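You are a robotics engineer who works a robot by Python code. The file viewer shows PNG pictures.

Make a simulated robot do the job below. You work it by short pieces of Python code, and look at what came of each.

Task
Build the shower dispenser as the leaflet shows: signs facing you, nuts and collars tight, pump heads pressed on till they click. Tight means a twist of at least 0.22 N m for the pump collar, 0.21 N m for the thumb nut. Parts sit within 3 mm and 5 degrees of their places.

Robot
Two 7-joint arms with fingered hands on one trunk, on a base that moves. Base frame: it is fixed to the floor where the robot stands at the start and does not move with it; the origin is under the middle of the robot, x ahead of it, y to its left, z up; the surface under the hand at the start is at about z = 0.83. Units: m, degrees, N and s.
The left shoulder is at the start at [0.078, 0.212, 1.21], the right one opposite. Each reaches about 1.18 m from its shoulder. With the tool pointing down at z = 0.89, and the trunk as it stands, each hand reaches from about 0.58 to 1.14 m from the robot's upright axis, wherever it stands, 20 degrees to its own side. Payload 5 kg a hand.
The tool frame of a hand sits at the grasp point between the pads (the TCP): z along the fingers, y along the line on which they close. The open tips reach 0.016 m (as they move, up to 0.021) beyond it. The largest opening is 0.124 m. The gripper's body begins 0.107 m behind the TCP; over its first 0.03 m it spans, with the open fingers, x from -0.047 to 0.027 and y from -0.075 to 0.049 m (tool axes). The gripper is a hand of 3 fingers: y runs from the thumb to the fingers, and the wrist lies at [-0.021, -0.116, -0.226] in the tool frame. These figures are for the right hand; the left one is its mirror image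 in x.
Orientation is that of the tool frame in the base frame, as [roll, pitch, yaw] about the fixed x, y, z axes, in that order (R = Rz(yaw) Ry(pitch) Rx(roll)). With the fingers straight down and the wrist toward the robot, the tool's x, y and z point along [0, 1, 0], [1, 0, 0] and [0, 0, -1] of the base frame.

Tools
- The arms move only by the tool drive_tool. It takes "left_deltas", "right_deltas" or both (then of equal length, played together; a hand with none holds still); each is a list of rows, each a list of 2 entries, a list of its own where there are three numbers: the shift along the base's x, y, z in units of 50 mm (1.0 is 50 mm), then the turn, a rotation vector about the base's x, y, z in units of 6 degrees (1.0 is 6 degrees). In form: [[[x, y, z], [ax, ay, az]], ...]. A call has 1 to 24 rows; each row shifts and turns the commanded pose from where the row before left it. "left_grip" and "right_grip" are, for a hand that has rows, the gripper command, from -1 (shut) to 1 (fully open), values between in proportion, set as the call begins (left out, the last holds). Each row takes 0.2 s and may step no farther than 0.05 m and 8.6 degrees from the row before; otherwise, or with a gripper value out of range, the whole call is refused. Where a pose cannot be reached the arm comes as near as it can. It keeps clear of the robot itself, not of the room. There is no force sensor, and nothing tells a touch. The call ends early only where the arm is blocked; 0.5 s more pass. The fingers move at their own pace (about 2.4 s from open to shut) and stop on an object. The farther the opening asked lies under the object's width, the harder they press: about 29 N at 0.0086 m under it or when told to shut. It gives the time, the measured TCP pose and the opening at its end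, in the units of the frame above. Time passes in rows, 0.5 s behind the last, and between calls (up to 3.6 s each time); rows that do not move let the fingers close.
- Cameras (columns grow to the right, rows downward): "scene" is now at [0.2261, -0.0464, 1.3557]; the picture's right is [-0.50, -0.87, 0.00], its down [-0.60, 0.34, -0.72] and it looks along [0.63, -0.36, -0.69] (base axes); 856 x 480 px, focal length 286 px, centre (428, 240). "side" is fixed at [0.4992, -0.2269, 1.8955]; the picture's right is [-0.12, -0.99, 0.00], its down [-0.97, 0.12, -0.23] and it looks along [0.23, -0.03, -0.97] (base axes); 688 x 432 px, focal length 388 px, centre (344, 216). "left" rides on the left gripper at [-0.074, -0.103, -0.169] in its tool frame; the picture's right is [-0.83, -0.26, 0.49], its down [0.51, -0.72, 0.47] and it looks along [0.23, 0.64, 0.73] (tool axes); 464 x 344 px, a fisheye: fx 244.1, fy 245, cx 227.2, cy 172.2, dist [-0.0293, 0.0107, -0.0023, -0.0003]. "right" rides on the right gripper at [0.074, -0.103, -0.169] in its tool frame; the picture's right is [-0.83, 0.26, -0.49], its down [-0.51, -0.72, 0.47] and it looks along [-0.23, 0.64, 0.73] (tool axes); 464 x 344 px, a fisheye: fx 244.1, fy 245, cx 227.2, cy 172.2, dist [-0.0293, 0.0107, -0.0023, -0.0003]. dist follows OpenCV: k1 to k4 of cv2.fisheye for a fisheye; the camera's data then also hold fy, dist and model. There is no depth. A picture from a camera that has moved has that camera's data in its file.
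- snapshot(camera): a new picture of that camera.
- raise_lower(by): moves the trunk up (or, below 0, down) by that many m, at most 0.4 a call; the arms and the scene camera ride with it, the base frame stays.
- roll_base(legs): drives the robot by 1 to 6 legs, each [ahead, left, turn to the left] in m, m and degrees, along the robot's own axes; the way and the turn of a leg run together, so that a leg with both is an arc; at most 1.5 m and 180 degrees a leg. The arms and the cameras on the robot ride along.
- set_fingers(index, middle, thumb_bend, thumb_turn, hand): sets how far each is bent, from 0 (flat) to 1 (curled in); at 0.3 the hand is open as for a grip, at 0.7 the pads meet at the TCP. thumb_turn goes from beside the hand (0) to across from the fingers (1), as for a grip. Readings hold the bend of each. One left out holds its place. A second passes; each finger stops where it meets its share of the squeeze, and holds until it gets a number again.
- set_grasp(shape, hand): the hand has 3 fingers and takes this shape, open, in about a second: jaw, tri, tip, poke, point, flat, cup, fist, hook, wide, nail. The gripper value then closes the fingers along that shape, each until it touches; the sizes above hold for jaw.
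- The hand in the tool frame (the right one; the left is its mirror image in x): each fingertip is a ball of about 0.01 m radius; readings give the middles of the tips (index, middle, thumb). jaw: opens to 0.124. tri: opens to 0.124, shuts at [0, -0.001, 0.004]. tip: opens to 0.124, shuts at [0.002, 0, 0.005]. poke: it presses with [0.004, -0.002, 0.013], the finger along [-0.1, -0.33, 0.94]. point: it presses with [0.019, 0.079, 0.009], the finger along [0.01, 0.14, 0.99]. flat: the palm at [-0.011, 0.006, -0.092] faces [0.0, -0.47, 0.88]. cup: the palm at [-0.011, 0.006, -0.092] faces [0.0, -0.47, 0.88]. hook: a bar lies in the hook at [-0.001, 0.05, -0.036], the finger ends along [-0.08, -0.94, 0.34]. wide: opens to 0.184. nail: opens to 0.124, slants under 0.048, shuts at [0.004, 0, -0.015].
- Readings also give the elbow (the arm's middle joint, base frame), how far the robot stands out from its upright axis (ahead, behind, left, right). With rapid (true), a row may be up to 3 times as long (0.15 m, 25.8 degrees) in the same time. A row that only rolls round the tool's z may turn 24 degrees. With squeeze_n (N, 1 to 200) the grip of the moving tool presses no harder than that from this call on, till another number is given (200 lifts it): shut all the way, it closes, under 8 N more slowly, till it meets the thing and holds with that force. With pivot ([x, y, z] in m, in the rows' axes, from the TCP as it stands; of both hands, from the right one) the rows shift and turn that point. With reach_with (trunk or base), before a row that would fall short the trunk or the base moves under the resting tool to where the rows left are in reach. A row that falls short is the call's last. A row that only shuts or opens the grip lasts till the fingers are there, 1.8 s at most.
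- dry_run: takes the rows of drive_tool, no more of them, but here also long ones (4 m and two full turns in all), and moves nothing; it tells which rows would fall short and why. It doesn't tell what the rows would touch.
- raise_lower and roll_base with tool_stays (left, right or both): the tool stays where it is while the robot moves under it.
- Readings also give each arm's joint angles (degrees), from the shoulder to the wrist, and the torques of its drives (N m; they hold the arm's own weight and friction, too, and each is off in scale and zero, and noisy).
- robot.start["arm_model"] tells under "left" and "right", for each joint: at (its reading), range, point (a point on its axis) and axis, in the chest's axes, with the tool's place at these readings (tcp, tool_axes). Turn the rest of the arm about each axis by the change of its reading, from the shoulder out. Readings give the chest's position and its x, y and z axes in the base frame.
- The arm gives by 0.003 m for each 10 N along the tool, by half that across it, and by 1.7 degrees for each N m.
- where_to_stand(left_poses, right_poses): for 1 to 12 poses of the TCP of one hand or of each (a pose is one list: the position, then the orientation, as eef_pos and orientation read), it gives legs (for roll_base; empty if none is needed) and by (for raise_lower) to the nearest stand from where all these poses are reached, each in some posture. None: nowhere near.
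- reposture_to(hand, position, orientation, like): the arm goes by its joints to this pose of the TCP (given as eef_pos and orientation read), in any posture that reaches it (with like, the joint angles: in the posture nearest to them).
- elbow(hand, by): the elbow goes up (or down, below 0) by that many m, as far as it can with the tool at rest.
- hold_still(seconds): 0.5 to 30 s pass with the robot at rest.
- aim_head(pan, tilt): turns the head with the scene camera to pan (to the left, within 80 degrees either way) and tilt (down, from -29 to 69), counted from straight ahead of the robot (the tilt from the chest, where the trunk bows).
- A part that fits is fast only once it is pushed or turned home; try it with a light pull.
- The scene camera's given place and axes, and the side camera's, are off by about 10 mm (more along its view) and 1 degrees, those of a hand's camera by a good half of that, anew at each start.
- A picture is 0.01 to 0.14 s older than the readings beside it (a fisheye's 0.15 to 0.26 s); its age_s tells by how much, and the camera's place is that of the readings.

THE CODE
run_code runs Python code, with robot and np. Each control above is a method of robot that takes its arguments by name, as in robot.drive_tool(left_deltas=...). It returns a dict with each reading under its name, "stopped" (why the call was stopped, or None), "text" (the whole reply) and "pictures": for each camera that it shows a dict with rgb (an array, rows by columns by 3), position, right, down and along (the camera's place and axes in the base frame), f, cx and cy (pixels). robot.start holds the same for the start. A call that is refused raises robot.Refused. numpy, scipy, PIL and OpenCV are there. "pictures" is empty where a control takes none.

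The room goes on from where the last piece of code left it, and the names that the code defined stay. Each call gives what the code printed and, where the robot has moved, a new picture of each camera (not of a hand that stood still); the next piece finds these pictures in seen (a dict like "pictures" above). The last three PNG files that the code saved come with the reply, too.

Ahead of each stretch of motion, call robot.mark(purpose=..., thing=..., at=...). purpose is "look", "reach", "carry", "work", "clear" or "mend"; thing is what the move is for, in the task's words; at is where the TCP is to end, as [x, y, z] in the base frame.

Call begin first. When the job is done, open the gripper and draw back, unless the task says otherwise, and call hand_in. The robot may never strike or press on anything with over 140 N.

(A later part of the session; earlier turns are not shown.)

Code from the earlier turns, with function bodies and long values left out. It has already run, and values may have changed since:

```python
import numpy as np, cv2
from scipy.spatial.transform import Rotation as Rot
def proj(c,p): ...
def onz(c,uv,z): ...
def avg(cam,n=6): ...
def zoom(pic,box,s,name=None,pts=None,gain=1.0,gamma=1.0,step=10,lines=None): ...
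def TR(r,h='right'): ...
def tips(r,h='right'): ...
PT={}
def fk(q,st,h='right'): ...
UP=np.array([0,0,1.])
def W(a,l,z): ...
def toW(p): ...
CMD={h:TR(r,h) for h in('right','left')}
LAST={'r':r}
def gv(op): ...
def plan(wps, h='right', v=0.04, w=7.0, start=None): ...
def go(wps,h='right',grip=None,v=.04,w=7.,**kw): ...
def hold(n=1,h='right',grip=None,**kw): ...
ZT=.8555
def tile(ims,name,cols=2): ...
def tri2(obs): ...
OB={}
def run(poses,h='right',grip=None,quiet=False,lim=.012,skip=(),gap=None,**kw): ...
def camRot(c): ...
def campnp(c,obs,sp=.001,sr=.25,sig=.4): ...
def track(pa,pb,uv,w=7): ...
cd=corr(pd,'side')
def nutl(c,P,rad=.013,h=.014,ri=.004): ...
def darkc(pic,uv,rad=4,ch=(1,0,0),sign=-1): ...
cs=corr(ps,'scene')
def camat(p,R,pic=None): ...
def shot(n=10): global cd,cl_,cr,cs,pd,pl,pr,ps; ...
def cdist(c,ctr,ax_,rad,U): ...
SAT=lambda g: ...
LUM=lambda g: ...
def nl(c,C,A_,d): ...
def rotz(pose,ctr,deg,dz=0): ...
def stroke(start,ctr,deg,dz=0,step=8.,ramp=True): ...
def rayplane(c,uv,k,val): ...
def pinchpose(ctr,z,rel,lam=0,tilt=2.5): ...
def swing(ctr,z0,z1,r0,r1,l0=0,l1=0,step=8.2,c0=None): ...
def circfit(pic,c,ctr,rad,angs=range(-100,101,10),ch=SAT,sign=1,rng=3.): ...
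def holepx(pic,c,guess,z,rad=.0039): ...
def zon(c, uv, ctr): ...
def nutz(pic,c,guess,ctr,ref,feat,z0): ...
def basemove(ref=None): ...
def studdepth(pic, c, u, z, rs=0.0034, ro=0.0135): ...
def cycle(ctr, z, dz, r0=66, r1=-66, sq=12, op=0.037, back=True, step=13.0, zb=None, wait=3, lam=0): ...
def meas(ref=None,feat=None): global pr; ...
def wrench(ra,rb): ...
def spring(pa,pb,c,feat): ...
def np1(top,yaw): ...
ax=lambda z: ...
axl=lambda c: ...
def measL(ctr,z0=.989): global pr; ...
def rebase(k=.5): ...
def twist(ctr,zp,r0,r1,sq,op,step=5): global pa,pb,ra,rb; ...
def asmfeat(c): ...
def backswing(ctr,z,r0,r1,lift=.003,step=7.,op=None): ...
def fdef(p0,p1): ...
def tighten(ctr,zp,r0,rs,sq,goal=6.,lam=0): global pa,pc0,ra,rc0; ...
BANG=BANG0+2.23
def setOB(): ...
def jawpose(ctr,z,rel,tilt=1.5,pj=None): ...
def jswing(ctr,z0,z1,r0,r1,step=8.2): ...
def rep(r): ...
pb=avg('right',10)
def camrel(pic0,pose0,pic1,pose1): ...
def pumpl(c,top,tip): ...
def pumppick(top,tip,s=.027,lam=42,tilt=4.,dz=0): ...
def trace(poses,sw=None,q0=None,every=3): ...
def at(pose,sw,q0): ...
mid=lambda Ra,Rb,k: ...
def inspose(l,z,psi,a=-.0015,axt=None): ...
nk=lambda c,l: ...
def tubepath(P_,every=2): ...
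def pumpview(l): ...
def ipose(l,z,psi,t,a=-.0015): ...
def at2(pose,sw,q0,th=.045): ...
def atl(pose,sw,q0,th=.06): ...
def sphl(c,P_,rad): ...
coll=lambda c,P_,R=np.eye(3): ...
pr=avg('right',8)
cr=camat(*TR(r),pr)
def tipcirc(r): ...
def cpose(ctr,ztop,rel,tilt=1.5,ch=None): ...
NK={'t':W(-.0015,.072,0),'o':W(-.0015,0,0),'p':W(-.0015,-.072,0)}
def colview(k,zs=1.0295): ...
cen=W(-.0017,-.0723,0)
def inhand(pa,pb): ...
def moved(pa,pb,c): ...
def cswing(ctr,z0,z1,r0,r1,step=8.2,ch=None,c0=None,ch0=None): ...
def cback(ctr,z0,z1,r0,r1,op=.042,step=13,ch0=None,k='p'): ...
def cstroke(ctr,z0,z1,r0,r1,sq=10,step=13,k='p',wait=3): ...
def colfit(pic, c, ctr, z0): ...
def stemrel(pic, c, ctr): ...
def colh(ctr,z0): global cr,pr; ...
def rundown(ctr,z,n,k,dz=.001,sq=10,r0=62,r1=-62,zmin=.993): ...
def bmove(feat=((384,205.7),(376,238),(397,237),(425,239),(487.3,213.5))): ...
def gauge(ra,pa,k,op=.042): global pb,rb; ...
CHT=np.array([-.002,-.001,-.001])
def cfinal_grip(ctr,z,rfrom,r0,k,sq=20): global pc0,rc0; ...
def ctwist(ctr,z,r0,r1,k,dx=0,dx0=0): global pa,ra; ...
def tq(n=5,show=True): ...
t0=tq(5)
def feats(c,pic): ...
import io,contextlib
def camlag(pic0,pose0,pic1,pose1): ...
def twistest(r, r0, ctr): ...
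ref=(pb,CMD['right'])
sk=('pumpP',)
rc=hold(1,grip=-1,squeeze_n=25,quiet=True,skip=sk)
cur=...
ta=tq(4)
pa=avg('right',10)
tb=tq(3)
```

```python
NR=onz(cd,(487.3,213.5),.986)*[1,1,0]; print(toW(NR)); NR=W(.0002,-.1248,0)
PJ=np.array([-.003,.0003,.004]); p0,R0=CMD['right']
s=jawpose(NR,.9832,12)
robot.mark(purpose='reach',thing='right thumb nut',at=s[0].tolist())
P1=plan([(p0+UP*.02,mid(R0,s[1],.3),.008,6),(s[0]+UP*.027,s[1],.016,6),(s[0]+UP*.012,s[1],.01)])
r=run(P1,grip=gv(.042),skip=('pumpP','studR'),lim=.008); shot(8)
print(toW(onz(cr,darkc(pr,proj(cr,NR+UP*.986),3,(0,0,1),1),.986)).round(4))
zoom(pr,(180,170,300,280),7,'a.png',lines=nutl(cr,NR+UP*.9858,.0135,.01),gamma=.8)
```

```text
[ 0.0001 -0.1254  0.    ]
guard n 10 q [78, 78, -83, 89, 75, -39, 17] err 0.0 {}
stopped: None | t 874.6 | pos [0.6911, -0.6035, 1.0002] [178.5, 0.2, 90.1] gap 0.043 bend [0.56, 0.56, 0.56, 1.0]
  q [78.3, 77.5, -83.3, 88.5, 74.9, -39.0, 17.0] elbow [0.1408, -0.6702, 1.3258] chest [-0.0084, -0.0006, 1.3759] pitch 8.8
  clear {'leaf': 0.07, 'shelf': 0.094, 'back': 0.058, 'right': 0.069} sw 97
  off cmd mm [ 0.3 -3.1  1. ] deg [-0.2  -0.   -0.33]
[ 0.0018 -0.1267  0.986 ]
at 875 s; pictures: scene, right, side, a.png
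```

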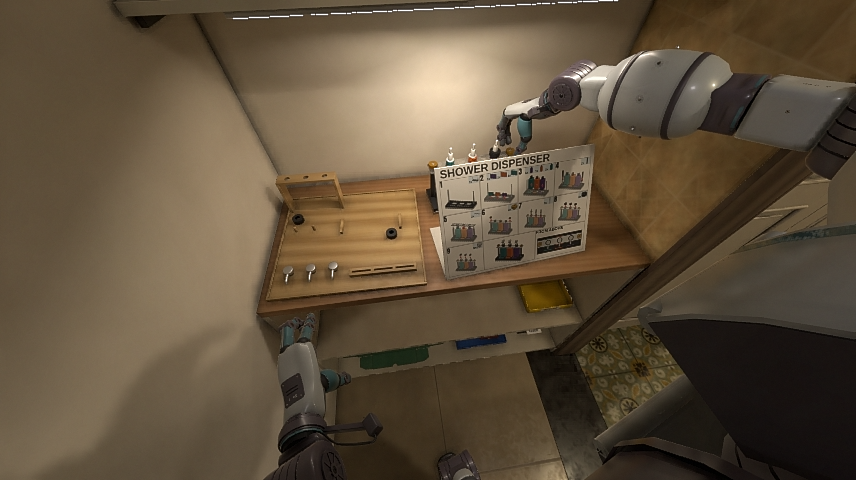

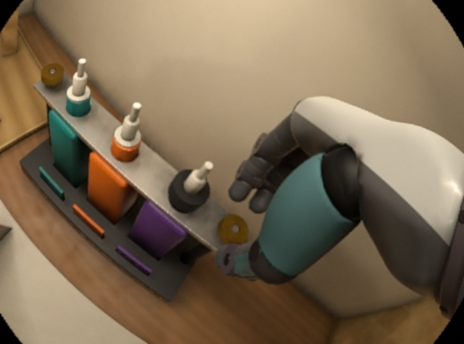

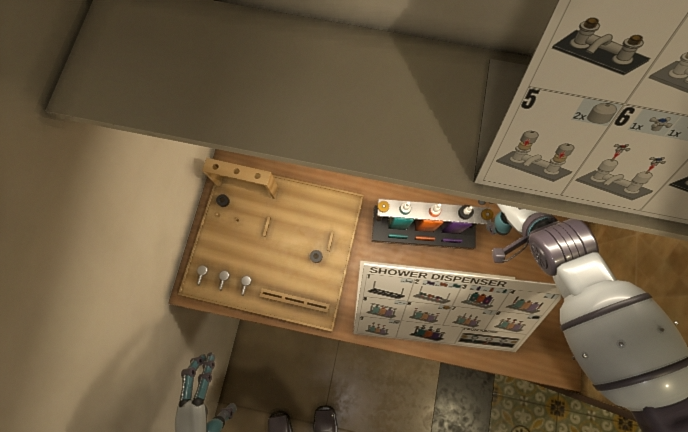

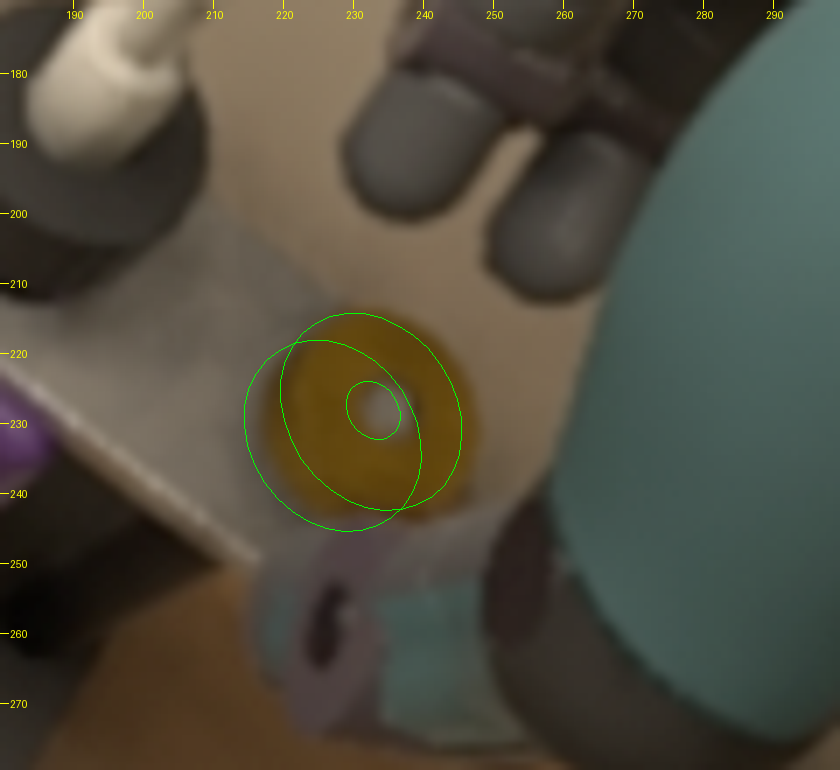

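```python
c_=camat(*CMD['right']); NR=onz(c_,darkc(pr,proj(cr,NR+UP*.986),3,(0,0,1),1),.986)*[1,1,0]; print(toW(NR))
def lagz(r): return np.degrees(Rot.from_matrix(TR(r)[1]@CMD['right'][1].T).as_rotvec())[2]
def tightcheck(posef,ctr,r0,sk,sq=25,steps=(12,6,6,6),goal=.30,op=.042,k='p'):
    global ta,pa,tb
    r_open=LAST['r']; rc=hold(1,grip=-1,squeeze_n=sq,quiet=True,skip=sk); rep(rc); print(tipcirc(rc)); cur=r0; p_c=TR(rc)[0]-CMD['right'][0]
    for d in steps:
        n=int(np.ceil(d/4))+1; w=np.ones(n); w[0]=w[-1]=.5; ks=np.cumsum(w)/w.sum()
        ra=run([posef(cur-d*k_) for k_ in ks],quiet=True,lim=.006,skip=sk); cur-=d; rep(ra); ta=tq(2,False)
        dp=CMD['right'][1].T@(TR(ra)[0]-CMD['right'][0]-p_c)*1000; t7=(2*ta['right_joint torques'][6]+ra['right_joint torques'][6])/3
        Fx=max(dp[0],0)*1.7; T_=(t7-.33+.045*Fx)/.78
        print('   rel',cur,'tau7 %.2f'%t7,'lag %.2f'%lagz(ta),'give(tool mm)',dp.round(1),'twist~%.2f'%T_,'thumb',ta['right_fingertips'][2][0],bmove()[0])
        if dp[0]>4.5 or (T_>goal and lagz(ta)>.3) or ra['right_finger_gap']<.011 or ra['stopped']: break
    pa=avg('right',10); ta=tq(2); sb=gauge(ta,pa,k,op); tb=tq(2); print(twistest(ta,tb,ctr)[0],bmove()); return cur
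s=jawpose(NR,.9832,12); r=go([(s[0],s[1],.006)],quiet=True,skip=('studR',)); print(toW(tips(r)).round(4))
robot.mark(purpose='work',thing='right thumb nut',at=s[0].tolist())
cur=tightcheck(lambda rel:jawpose(NR,.9832,rel),NR,12,('studR','pumpP'),op=.04)
zoom(pa,(180,170,300,280),7,'a.png',gamma=.8)
```

```text
[ 0.0002 -0.1234  0.    ]
[[ 0.0294 -0.1076  0.9843]
 [ 0.0346 -0.1305  0.9837]
 [-0.0303 -0.1275  0.9853]]
gap 0.0176 tips [[8.3, 16.0, 5.0], [-16.7, 15.6, 4.7], [1.2, -22.0, 2.5]] off [ 1.3 -0.7  0.7] [-0.2   0.1  -0.13] [0.21, 1.3, 0.34] None
(array([-0.0039, -0.0014]), np.float64(0.021248240030461715))
gap 0.0149 tips [[9.2, 13.6, 3.4], [-14.8, 17.1, 6.4], [-1.8, -21.5, 3.4]] off [1.2 0.1 0. ] [-0.12 -0.08  0.07] [-0.2, 0.72, 0.31] None
   rel 0 tau7 0.30 lag -0.03 give(tool mm) [ 0.7 -0.3  0.7] twist~0.03 thumb 0.0034 [-0.02, -0.01]
gap 0.0156 tips [[9.0, 12.4, 3.9], [-14.3, 17.1, 6.7], [1.2, -19.2, 2.6]] off [2.7 0.  0.9] [-0.03 -0.1   0.27] [-0.85, 0.21, 0.26] None
   rel -6 tau7 0.27 lag 0.27 give(tool mm) [ 1.1  1.1 -0.2] twist~0.03 thumb 0.0012 [-0.04, -0.0]
gap 0.0156 tips [[9.7, 13.2, 3.3], [-16.3, 18.8, 6.3], [-0.1, -19.8, 3.2]] off [2.4 0.5 0.8] [ 0.33 -0.25  0.17] [-1.08, 0.21, 0.26] None
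   rel -12 tau7 0.24 lag 0.27 give(tool mm) [ 1.5  0.5 -0.1] twist~0.04 thumb -0.0001 [-0.01, -0.01]
gap 0.0149 tips [[8.4, 12.3, 4.5], [-16.2, 19.0, 6.6], [-2.6, -20.1, 3.0]] off [1.2 0.7 1.3] [ 0.08 -0.27  0.27] [-1.06, -0.58, 0.13] None
   rel -18 tau7 0.17 lag 0.27 give(tool mm) [ 1.1 -0.8 -0.6] twist~-0.09 thumb -0.0019 [-0.01, -0.01]
tau [26.15 27.44 12.14 -3.56 -0.96 -1.08  0.06] sd [0.37 0.01 0.14 0.32 0.02 0.05 0.02] q [ 77.4   74.65 -83.6   93.3   48.2  -53.8   64.2 ] sd [0.   0.05 0.   0.   0.   0.   0.  ] tips x [  8.3 -14.8   5.2] [0.7, 0.64, 0.64, 1.0] 886.2
dtau [-2.44 11.05 -1.43 -3.81 -0.48 -2.07 -0.36] F [-7.5 -6.   2. ] Mz -0.05 +- 0.11
n 17 pnp [-1.9 -3.5 -0.4] [-0.26  0.26 -0.87] res [-0.1 -0.1 -0.   0.3  0.3 -0.2 -0.2 -0.3 -0.2 -0.1 -0.3  0.2 -0.4  0.2 -0.3 -0.6 -0.1  0.   0.4  0.1 -0.8 -0.1  0.1  0.2  0.1  0.2  1.1 -0.   0.4
  0.2 -0.3 -0.2  0.4  0.2]
spring-back: camera -0.87, joints -0.50 deg
tau [28.18 16.37 13.49  0.66 -0.48  0.97  0.39] sd [0.17 0.23 0.24 0.09 0.01 0.   0.01] q [ 77.3  74.9 -83.6  93.4  48.3 -54.1  64.4] sd [0. 0. 0. 0. 0. 0. 0.] tips x [  8.2 -15.    0.2] [0.57, 0.57, 0.56, 1.0] 888.9
dtau567 [-0.48 -2.04 -0.34] F(tool) [-8.2 -3.  -1.4] twist 0.10 [[-0.03, -0.0], [0.08, 0.2], [0.0, 0.0], [-0.41, 0.0], None]
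at 889 s; pictures: scene, right, side, a.png
```

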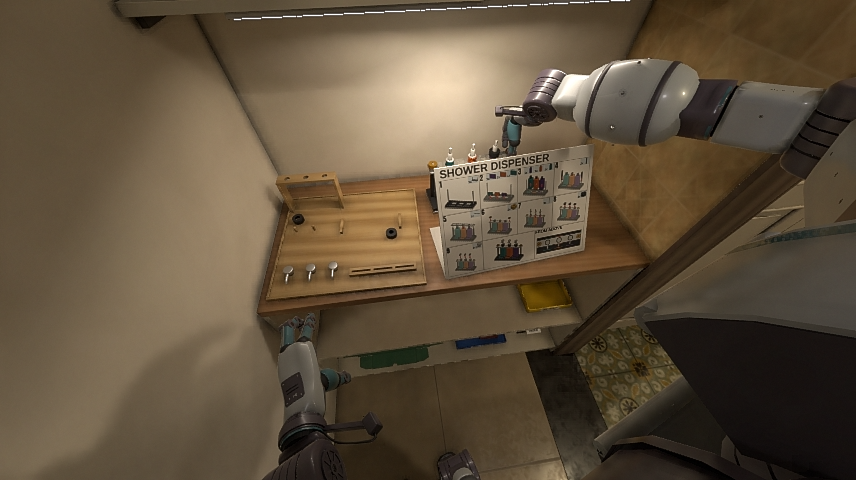

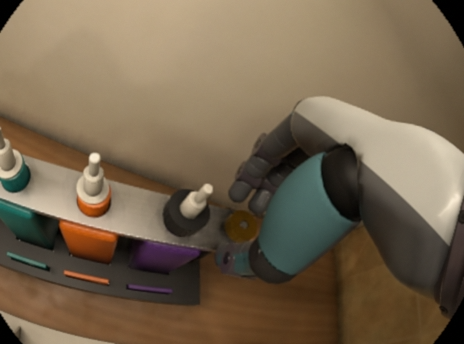

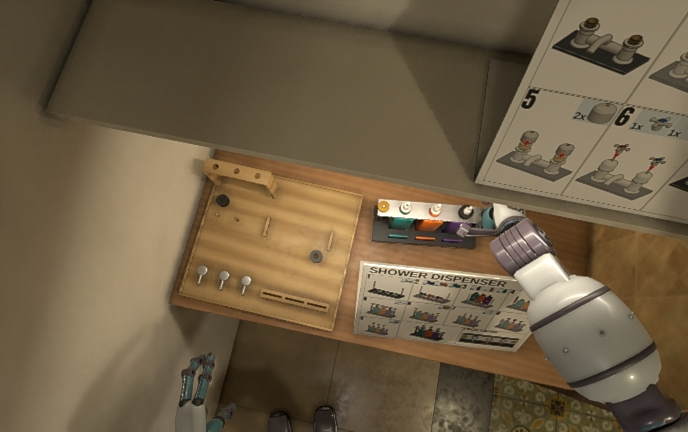

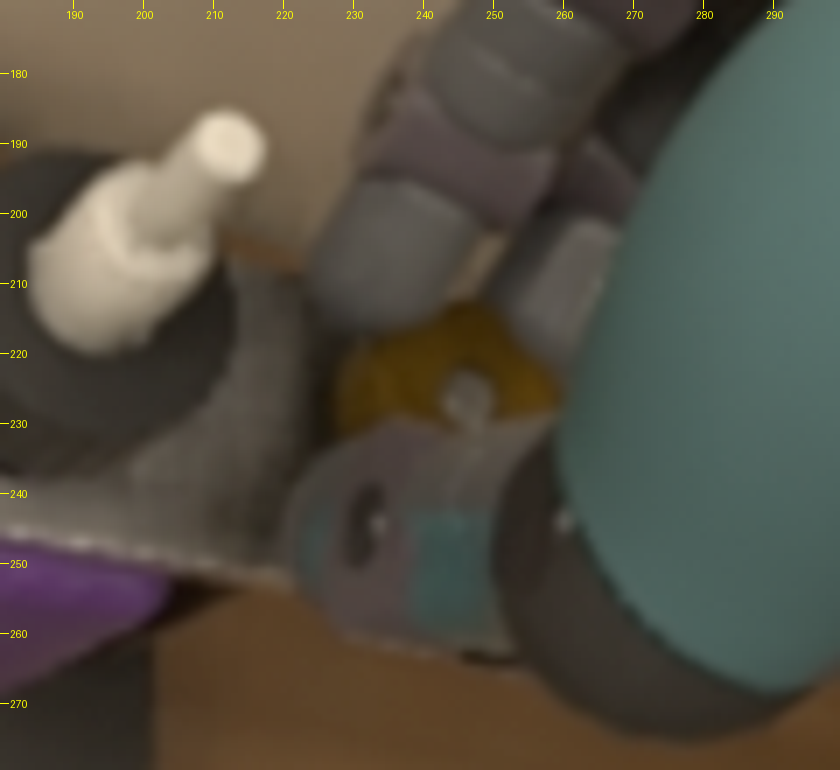

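```python
PJ2=np.array([.0003,.0003,.004]); jp=lambda rel,z=.9812,dx=0:jawpose(NR,z,rel,pj=PJ2-[dx,0,0])
p0,R0=CMD['right']; s=jp(6)
r=go([(jp(-6,.9855)[0],jp(-6)[1],.003,6),(jp(6,.984)[0],s[1],.003,6),(s[0],s[1],.002)],quiet=True,skip=('studR','pumpP')); rep(r); print(toW(tips(r)).round(4)); t0=tq(2)
rc=hold(1,grip=-1,squeeze_n=25,quiet=True,skip=('studR','pumpP')); rep(rc); print(tipcirc(rc),rc['right_bend'],twistest(rc,t0,NR)[0]); pc0=avg('right',10)
ra=run([jp(6-8*k,dx=.001*k) for k in (.25,.75,1)],quiet=True,skip=('studR','pumpP')); rep(ra); pa=avg('right',10); print(tipcirc(ra),ra['right_bend'],twistest(ra,t0,NR)[0])
tile([zoom(pc0,(205,185,280,275),8,gamma=.8),zoom(pa,(205,185,280,275),8,gamma=.8)],'a.png')
```

```text
gap 0.0421 tips [[8.2, 30.0, 4.9], [-15.0, 30.4, 4.8], [0.2, -30.5, 2.9]] off [-1.3 -1.6 -0.3] [ 0.02  0.2  -0.33] [0.01, 1.47, 0.3] None
[[ 0.0281 -0.1145  0.9807]
 [ 0.0307 -0.1375  0.9808]
 [-0.0314 -0.1284  0.9813]]
tau [27.87 18.34 13.74 -0.08  0.02  1.42  0.4 ] sd [0.08 0.17 0.02 0.06 0.02 0.02 0.05] q [ 76.8   76.9  -83.6   89.1   67.3  -39.6   28.65] sd [0.   0.   0.   0.   0.   0.   0.05] tips x [  8.2 -15.    0.2] [0.57, 0.57, 0.56, 1.0] 891.4
gap 0.0246 tips [[9.0, 22.2, 6.0], [-15.9, 23.2, 4.8], [-0.3, -21.0, 2.4]] off [-1.1 -2.1  0. ] [-0.04 -0.4  -0.53] [0.18, 1.29, 0.31] None
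(array([-0.0043,  0.0025]), np.float64(0.023786672662601645)) [0.62, 0.61, 0.63, 1.0] dtau567 [ 0.16 -0.13 -0.09] F(tool) [ 0.6 -1.2  0.2] twist -0.12
gap 0.0194 tips [[10.1, 18.2, 4.3], [-15.2, 17.1, 3.6], [-2.6, -17.4, 2.4]] off [ 0.3 -1.6  1. ] [-0.12 -0.07 -0.33] [-0.48, 1.4, 0.45] None
(array([-0.0019,  0.0024]), np.float64(0.019823919490545558)) [0.65, 0.67, 0.64, 1.0] dtau567 [-0.5  -0.02  0.05] F(tool) [-1.6  2.1  0.2] twist 0.11
at 894 s; pictures: scene, right, side, a.png
```

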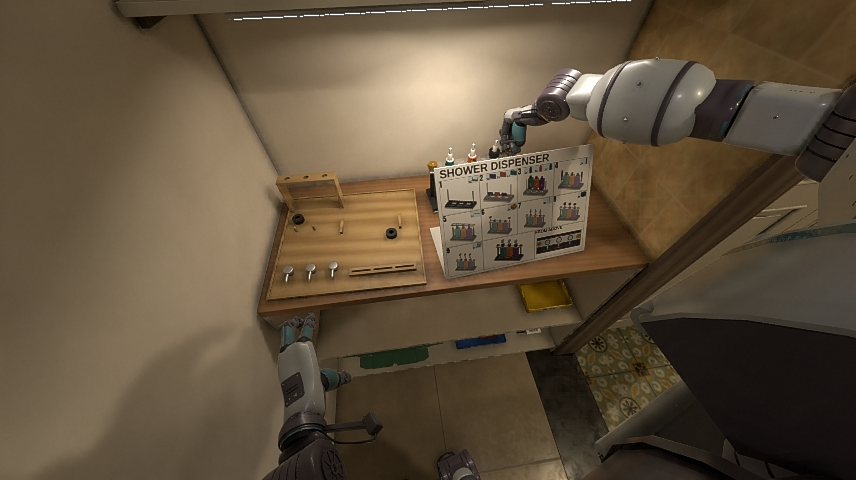

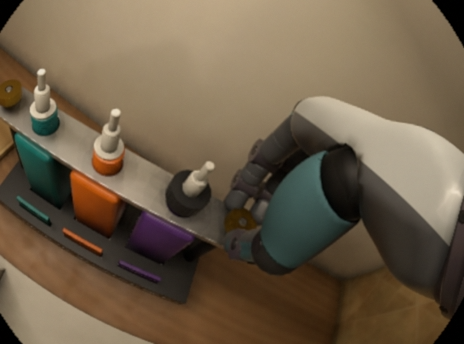

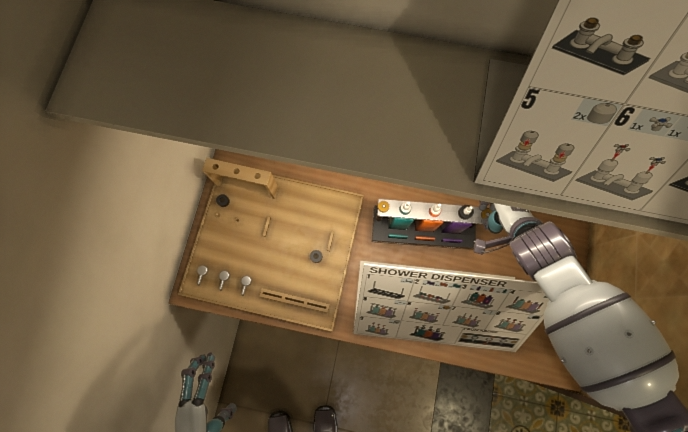

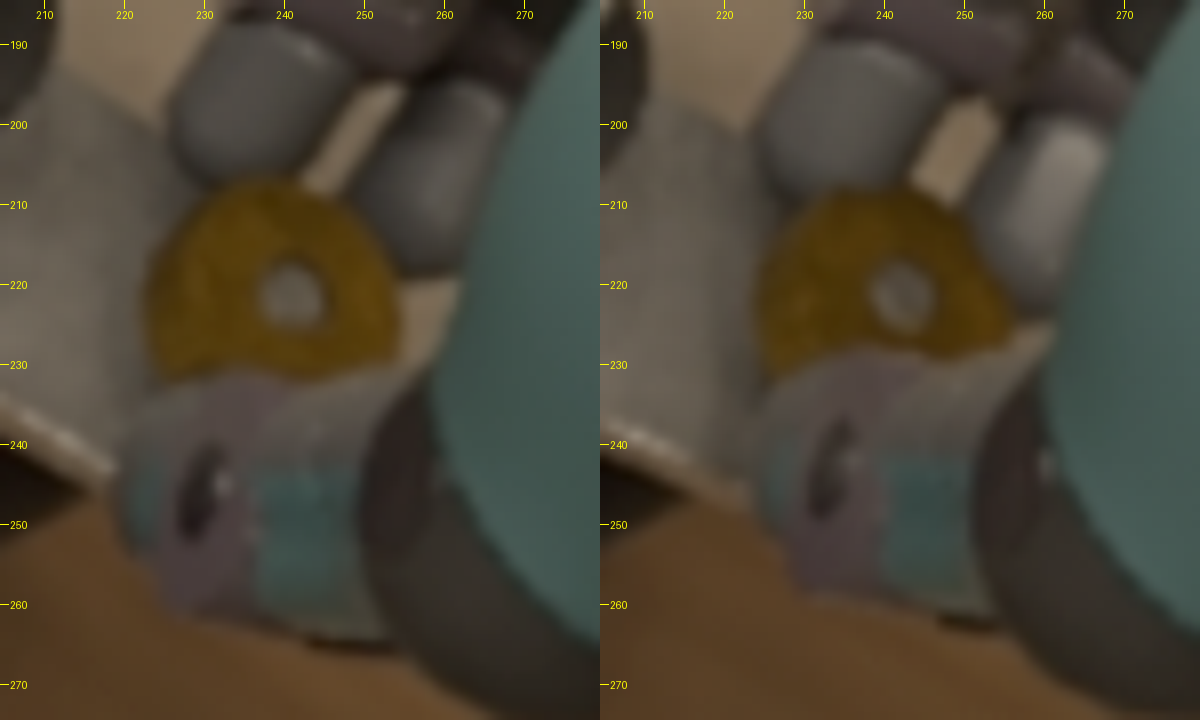

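```python
cur=-2; dx=.001
for d in (6,6):
    ra=run([jp(cur-d*k,dx=dx+.0008*k) for k in (.25,.75,1)],quiet=True,skip=('studR','pumpP')); cur-=d; dx+=.0008; rep(ra); ta=tq(2); print(tipcirc(ra),ra['right_bend'],twistest(ta,t0,NR)[0],'lag %.2f'%lagz(ta))
    if ta['right_joint torques'][6]>.6 or ta['right_finger_gap']<.011 or ta['right_fingertips'][2][0]>.002: break
pa=avg('right',10); zoom(pa,(205,185,280,275),8,'a.png',gamma=.8); print(bmove())
```

```text
gap 0.0187 tips [[8.7, 17.2, 3.8], [-16.1, 16.2, 3.2], [-4.0, -17.2, 2.7]] off [-0.2 -1.2  0.5] [-0.09  0.03 -0.03] [-0.74, 1.39, 0.46] None
tau [28.93 16.66 14.43 -0.52 -0.53  1.49  0.57] sd [0.28 0.62 0.31 0.16 0.02 0.01 0.01] q [ 78.7   76.2  -85.5   92.2   54.25 -46.8   51.45] sd [0.   0.   0.   0.   0.05 0.   0.05] tips x [  9.6 -15.5  -2.6] [0.66, 0.67, 0.64, 1.0] 896.3
(array([-0.0031,  0.002 ]), np.float64(0.019235665882555698)) [0.66, 0.66, 0.64, 1.0] dtau567 [-0.55  0.07  0.17] F(tool) [-1.   3.3  0.3] twist 0.21 lag -0.03
gap 0.0187 tips [[9.6, 17.5, 3.9], [-14.7, 18.4, 3.6], [-2.3, -18.2, 3.1]] off [-1.  -1.1  1.2] [-0.05  0.36  0.17] [-0.55, 1.46, 0.76] None
tau [29.62 15.77 14.3  -1.06 -0.55  1.43  0.71] sd [0.23 0.4  0.06 0.1  0.05 0.05 0.01] q [ 78.4  75.4 -84.9  92.9  50.9 -51.1  58.7] sd [0. 0. 0. 0. 0. 0. 0.] tips x [  9.6 -15.   -2.3] [0.66, 0.66, 0.64, 1.0] 898.1
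(array([-0.0031,  0.0019]), np.float64(0.020132329178904198)) [0.66, 0.66, 0.64, 1.0] dtau567 [-0.57  0.01  0.31] F(tool) [-0.6  3.6  0.2] twist 0.36 lag 0.17
[[-0.05, 0.0], [0.02, 0.16], [0.04, 0.01], [-0.45, 0.0], None]
at 898 s; pictures: scene, right, side, a.png
```

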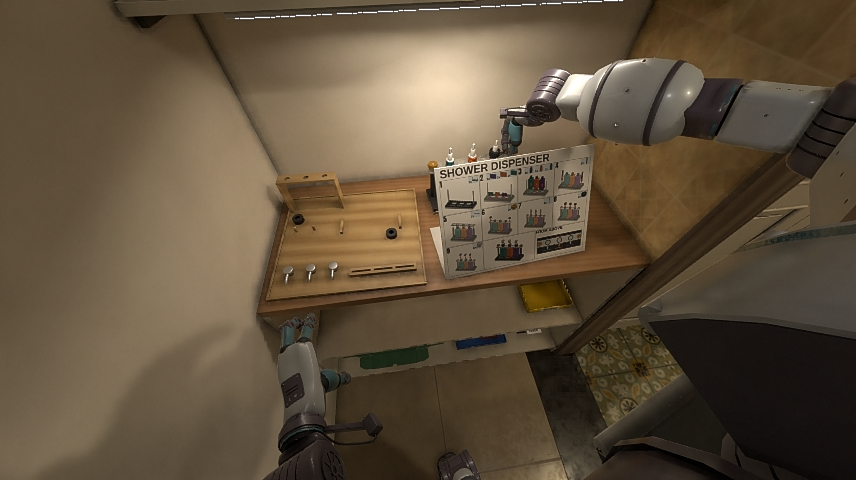

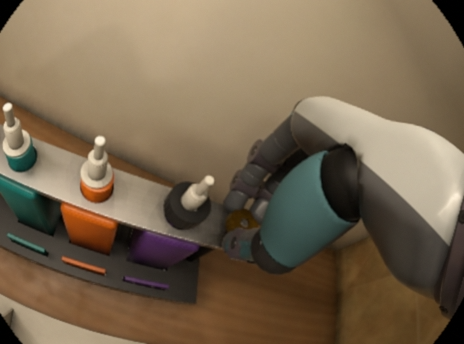

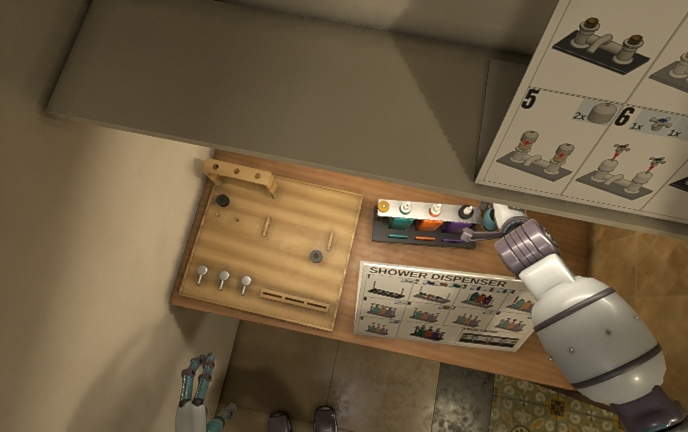

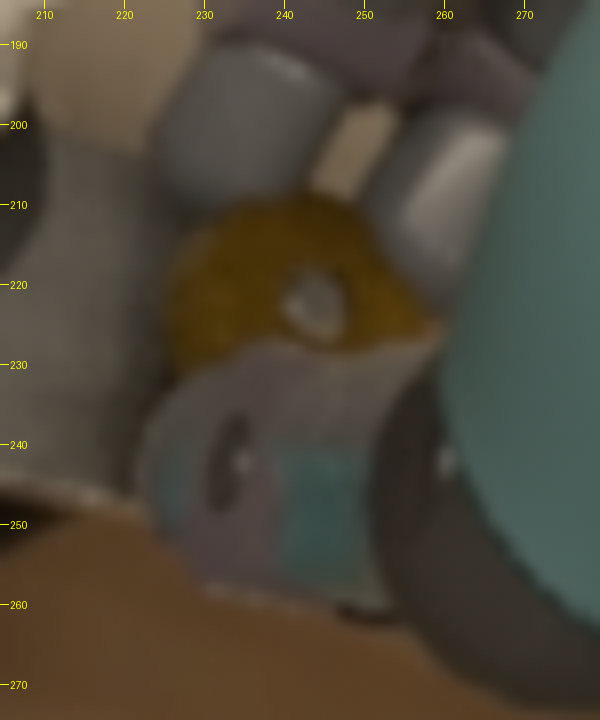

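```python
sb=gauge(ta,pa,'p',.042); tb=tq(2); print(twistest(ta,tb,NR)[0],bmove()); rep(tb)
```

```text
dtau [ 1.48 -1.34  0.79 -1.45 -0.19  0.37  0.32] F [ 3.6 -0.5 -0.8] Mz -0.29 +- 0.11
n 20 pnp [ 1.  -0.2  0.4] [ 0.15 -0.44 -0.31] res [-0.1 -0.   0.1 -0.  -0.  -0.   0.   0.3  0.1  0.3  0.   0.1  0.3  0.2  0.1  0.4 -0.  -0.2  0.2 -0.1  0.3  0.2  0.3 -0.1  0.2 -0.3 -0.   0.   0.1
 -0.3 -0.5  0.   0.1  0.1 -0.5 -0.4 -0.4 -0.1 -0.2 -0.3]
spring-back: camera -0.31, joints -0.56 deg
tau [28.36 17.26 13.52  0.1  -0.42  1.14  0.37] sd [0.14 0.1  0.49 0.16 0.03 0.02 0.02] q [ 78.3  75.4 -84.9  92.9  50.4 -51.2  59.5] sd [0. 0. 0. 0. 0. 0. 0.] tips x [  8.9 -15.7   0.2] [0.56, 0.57, 0.57, 1.0] 900.7
dtau567 [-0.13  0.29  0.34] F(tool) [1.  2.7 0.5] twist 0.33 [[-0.03, 0.0], [0.04, 0.14], [0.03, 0.02], [-0.43, 0.01], None]
gap 0.0406 tips [[8.9, 30.5, 5.3], [-15.7, 30.8, 3.2], [0.2, -32.3, 4.2]] off [ 0.3 -0.8  0.8] [-0.05  0.36 -0.13] [-0.42000000000000004, 1.1400000000000001, 0.37] None
at 901 s; pictures: scene, right, side
```

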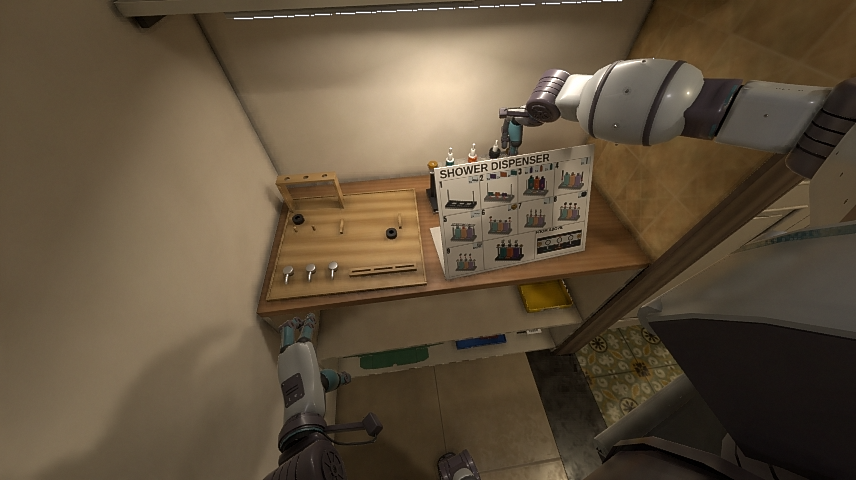

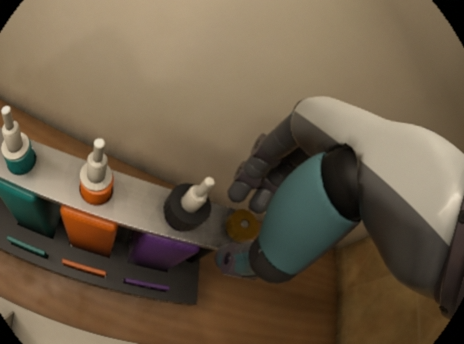

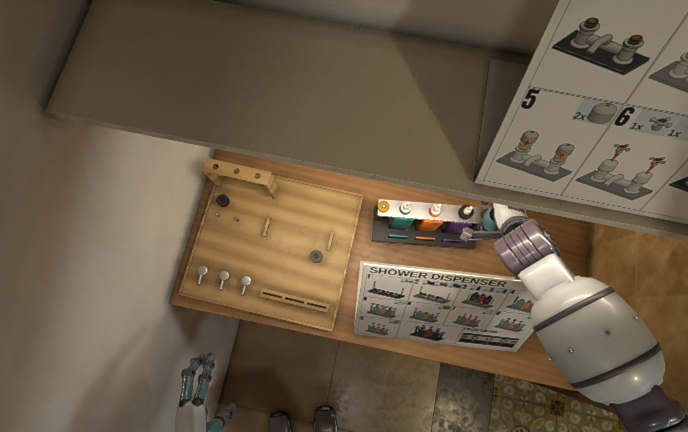

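```python
OB['colP']=(W(-.0015,-.072,.98),W(-.0015,-.072,.99),.0165)
p0,R0=CMD['right']; CB=PT['colB']*[1,1,0]+[.0005,.0005,0]; relB=-2-BANG; PJ=np.array([-.003,0,.004])
hov=jawpose(CB,.885,relB)
robot.mark(purpose='reach',thing='pump collar',at=jawpose(CB,.8505,relB)[0].tolist())
P1=plan([(p0+UP*.055,R0,.022),(W(-.01,-.05,1.068),mid(R0,hov[1],.3),.04),(W(-.015,.2,1.06),mid(R0,hov[1],.8),.045),(np.array([.675,-.185,.97]),hov[1],.04),(hov[0],hov[1],.03)])
r=run(P1,grip=gv(.046),lim=.015,skip=('studR',)); pr=avg('right',8); cr=camat(*CMD['right'])
zoom(pr,(180,180,290,290),7,'a.png',lines=coll(cr,CB+UP*.853),gamma=.75)
```

```text
guard n 18 q [72, 50, -90, 110, 28, -64, 78] err 0.0 {'shelf': (0.033, 5), 'pumpP': (0.036, 0)}
stopped: None | t 904.8 | pos [0.6587, -0.1744, 0.8886] [178.3, -0.2, 87.6] gap 0.043 bend [0.55, 0.55, 0.56, 1.0]
  q [71.7, 50.2, -89.1, 110.1, 27.9, -64.6, 78.0] elbow [0.3087, -0.5564, 1.2223] chest [-0.0089, 0.0003, 1.3753] pitch 8.9
  clear {'leaf': 0.053, 'top': 0.096} sw 88
  off cmd mm [-0.5 -0.3 -0.4] deg [ 0.19 -0.21 -0.4 ]
at 905 s; pictures: scene, right, side, a.png
```

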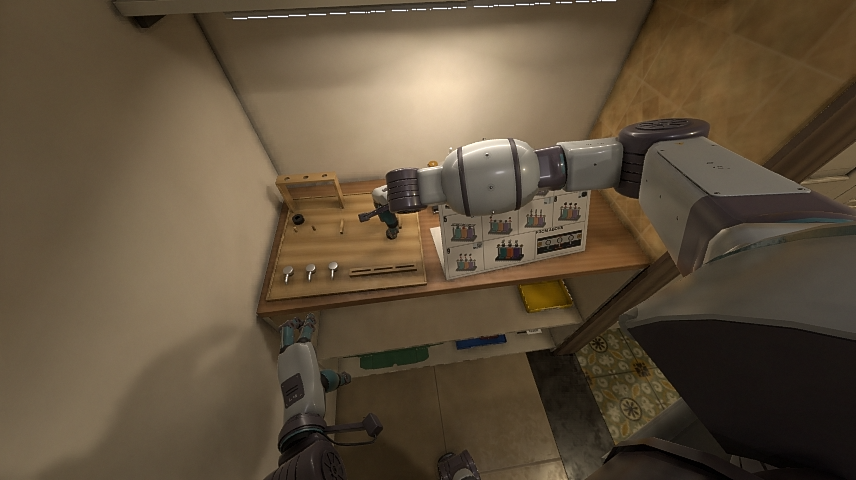

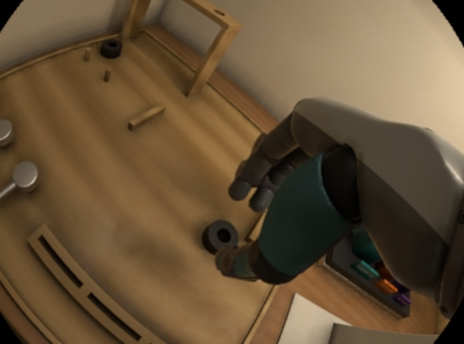

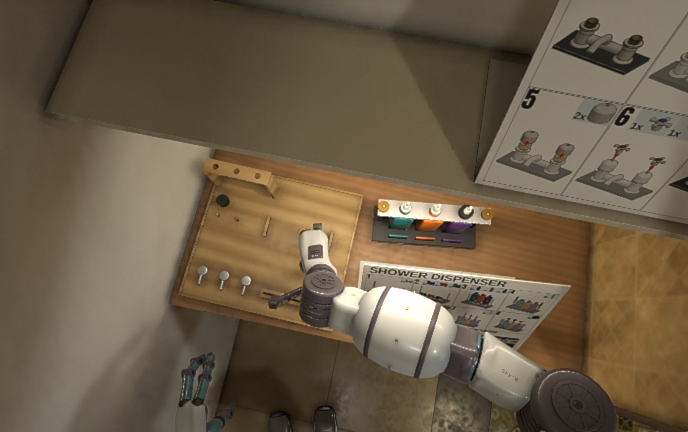

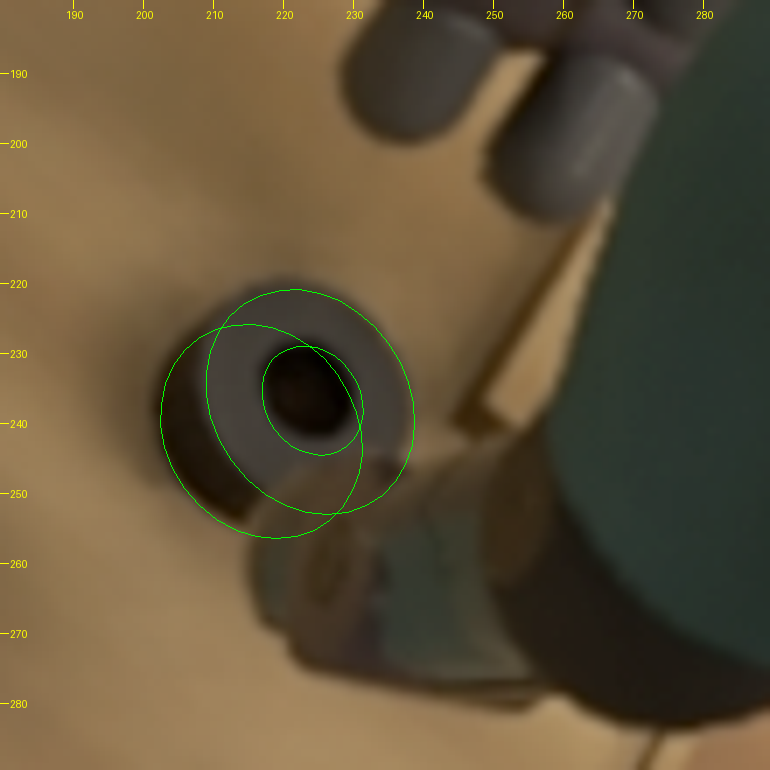

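```python
CB=onz(cr,(223.2,235.0),.853)*[1,1,0]; print(CB)
s=jawpose(CB,.8502,relB)
r=go([(s[0]+UP*.012,s[1],.012),(s[0],s[1],.006)],quiet=True); rep(r)
r=hold(4,grip=-1,squeeze_n=10,quiet=True); rep(r); print(tipcirc(r))
if r['right_finger_gap']>.02:
    hv=cpose(NK['o'],1.050,56); p0,R0=CMD['right']
    robot.mark(purpose='carry',thing='pump collar',at=cpose(NK['o'],1.003,56)[0].tolist())
    P1=plan([(p0+UP*.04,R0,.016),(np.array([.69,-.19,1.01]),R0,.04,7.5),(W(-.02,.18,1.064),mid(R0,hv[1],.35),.04,7.5),(W(-.012,.035,1.06),hv[1],.04,7.5),(hv[0],hv[1],.02)])
    r=run(P1,lim=.018); rep(r); colview('o')
```

```text
[ 0.6604 -0.1756  0.    ]
gap 0.0431 tips [[8.6, 31.7, 5.4], [-15.9, 33.4, 4.7], [0.1, -33.2, 3.7]] off [ 1.4 -0.7  1.8] [ 0.19 -0.21 -0.4 ] [-0.57, 0.68, 0.36] None
gap 0.0231 tips [[8.8, 19.0, 4.3], [-15.8, 21.4, 4.9], [0.1, -24.5, 3.9]] off [ 1.5 -1.   1.7] [ 0.19 -0.21 -0.4 ] [-0.72, 0.67, 0.37] None
(array([-0.0055, -0.0008]), np.float64(0.024410256764066485))
guard n 16 q [84, 70, -81, 84, 109, -52, -40] err 0.0 {'leaf': (0.04, 0), 'shelf': (0.033, 12)}
stopped: None | t 911.8 | pos [0.7129, -0.4772, 1.0508] [178.4, 0.0, 134.3] gap 0.0226 bend [0.64, 0.62, 0.61, 1.0]
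  q [81.8, 69.5, -78.9, 83.6, 108.3, -52.3, -39.7] elbow [0.2077, -0.6463, 1.3198] chest [-0.0088, 0.0003, 1.3753] pitch 8.9
  clear {'shelf': 0.04, 'back': 0.085, 'right': 0.078} sw 90
  off cmd mm [ 0.8 -1.  -0.2] deg [ 0.07 -0.07 -0.13]
gap 0.0226 tips [[8.8, 19.0, 4.3], [-15.3, 21.2, 4.6], [-0.9, -25.1, 4.2]] off [ 0.8 -1.  -0.2] [ 0.07 -0.07 -0.13] [0.93, 1.12, 0.35] None
collar top [-0.0006 -0.0008  1.0498]
at 912 s; pictures: scene, right, side, a.png
```

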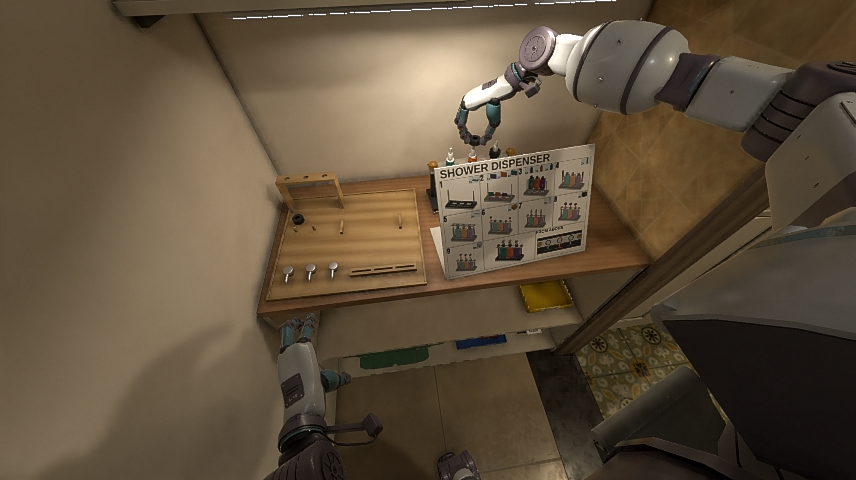

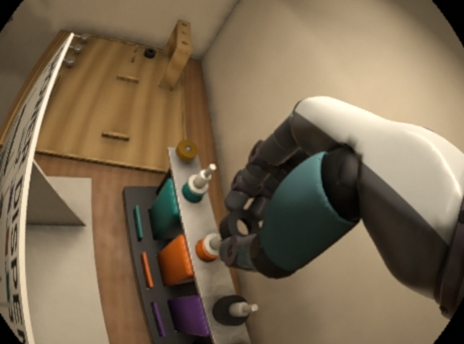

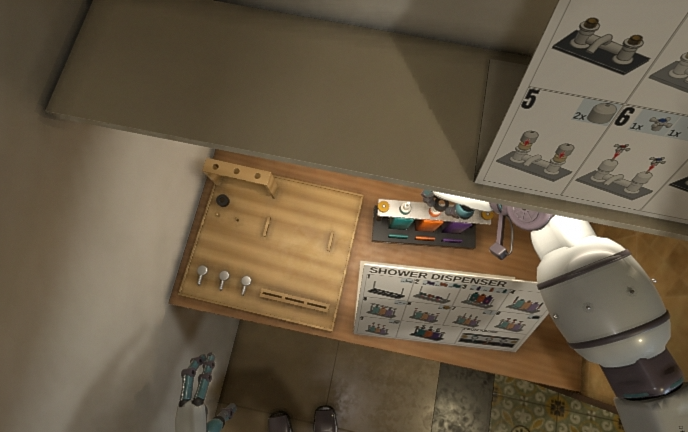

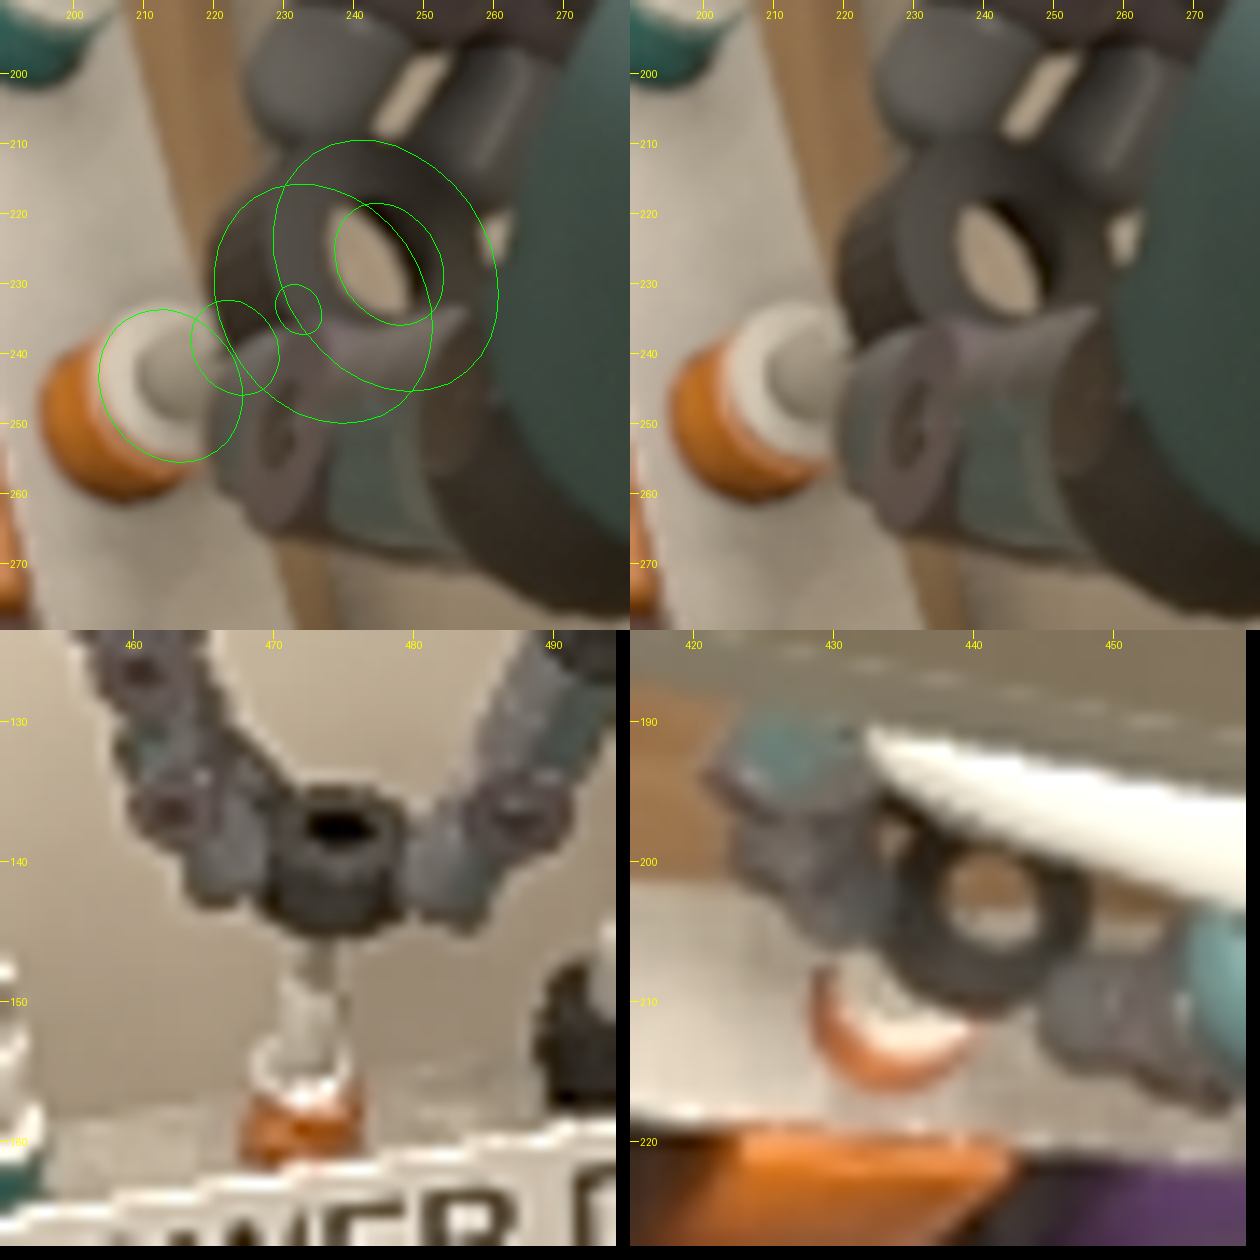

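```python
H,res=tri2([(cr,(243.1,226.5)),(cs,(474.8,137.6)),(cd,(441.4,203.0))]); print('hole',toW(H).round(4),res)
St=onz(cd,(439.0,204.9),1.0295); print('stem',toW(St).round(4))
p0,R0=CMD['right']; CH=R0.T@(H-p0); print(CH)
cen=W(-.0012,.0005,0); s=cpose(cen,1.009,56)
r=go([(cpose(cen,1.02,56)[0],s[1],.010),(s[0],s[1],.005)],quiet=True); rep(r); colview('o')
```

```text
hole [-0.0022  0.0003  1.0496] [array([ 0.2, -0.3]), array([0.2, 0.4]), array([ 0.1, -0.1])]
stem [-0.0012  0.0011  1.0295]
[-0.0043 -0.0017  0.0014]
gap 0.0227 tips [[8.8, 19.0, 4.3], [-15.3, 21.2, 4.6], [1.0, -25.4, 3.8]] off [ 0.9 -1.6  0.5] [-0.   -0.14 -0.13] [1.1, 1.16, 0.33] None
collar top [ 0.     -0.0009  1.0095]
at 914 s; pictures: scene, right, side, a.png
```

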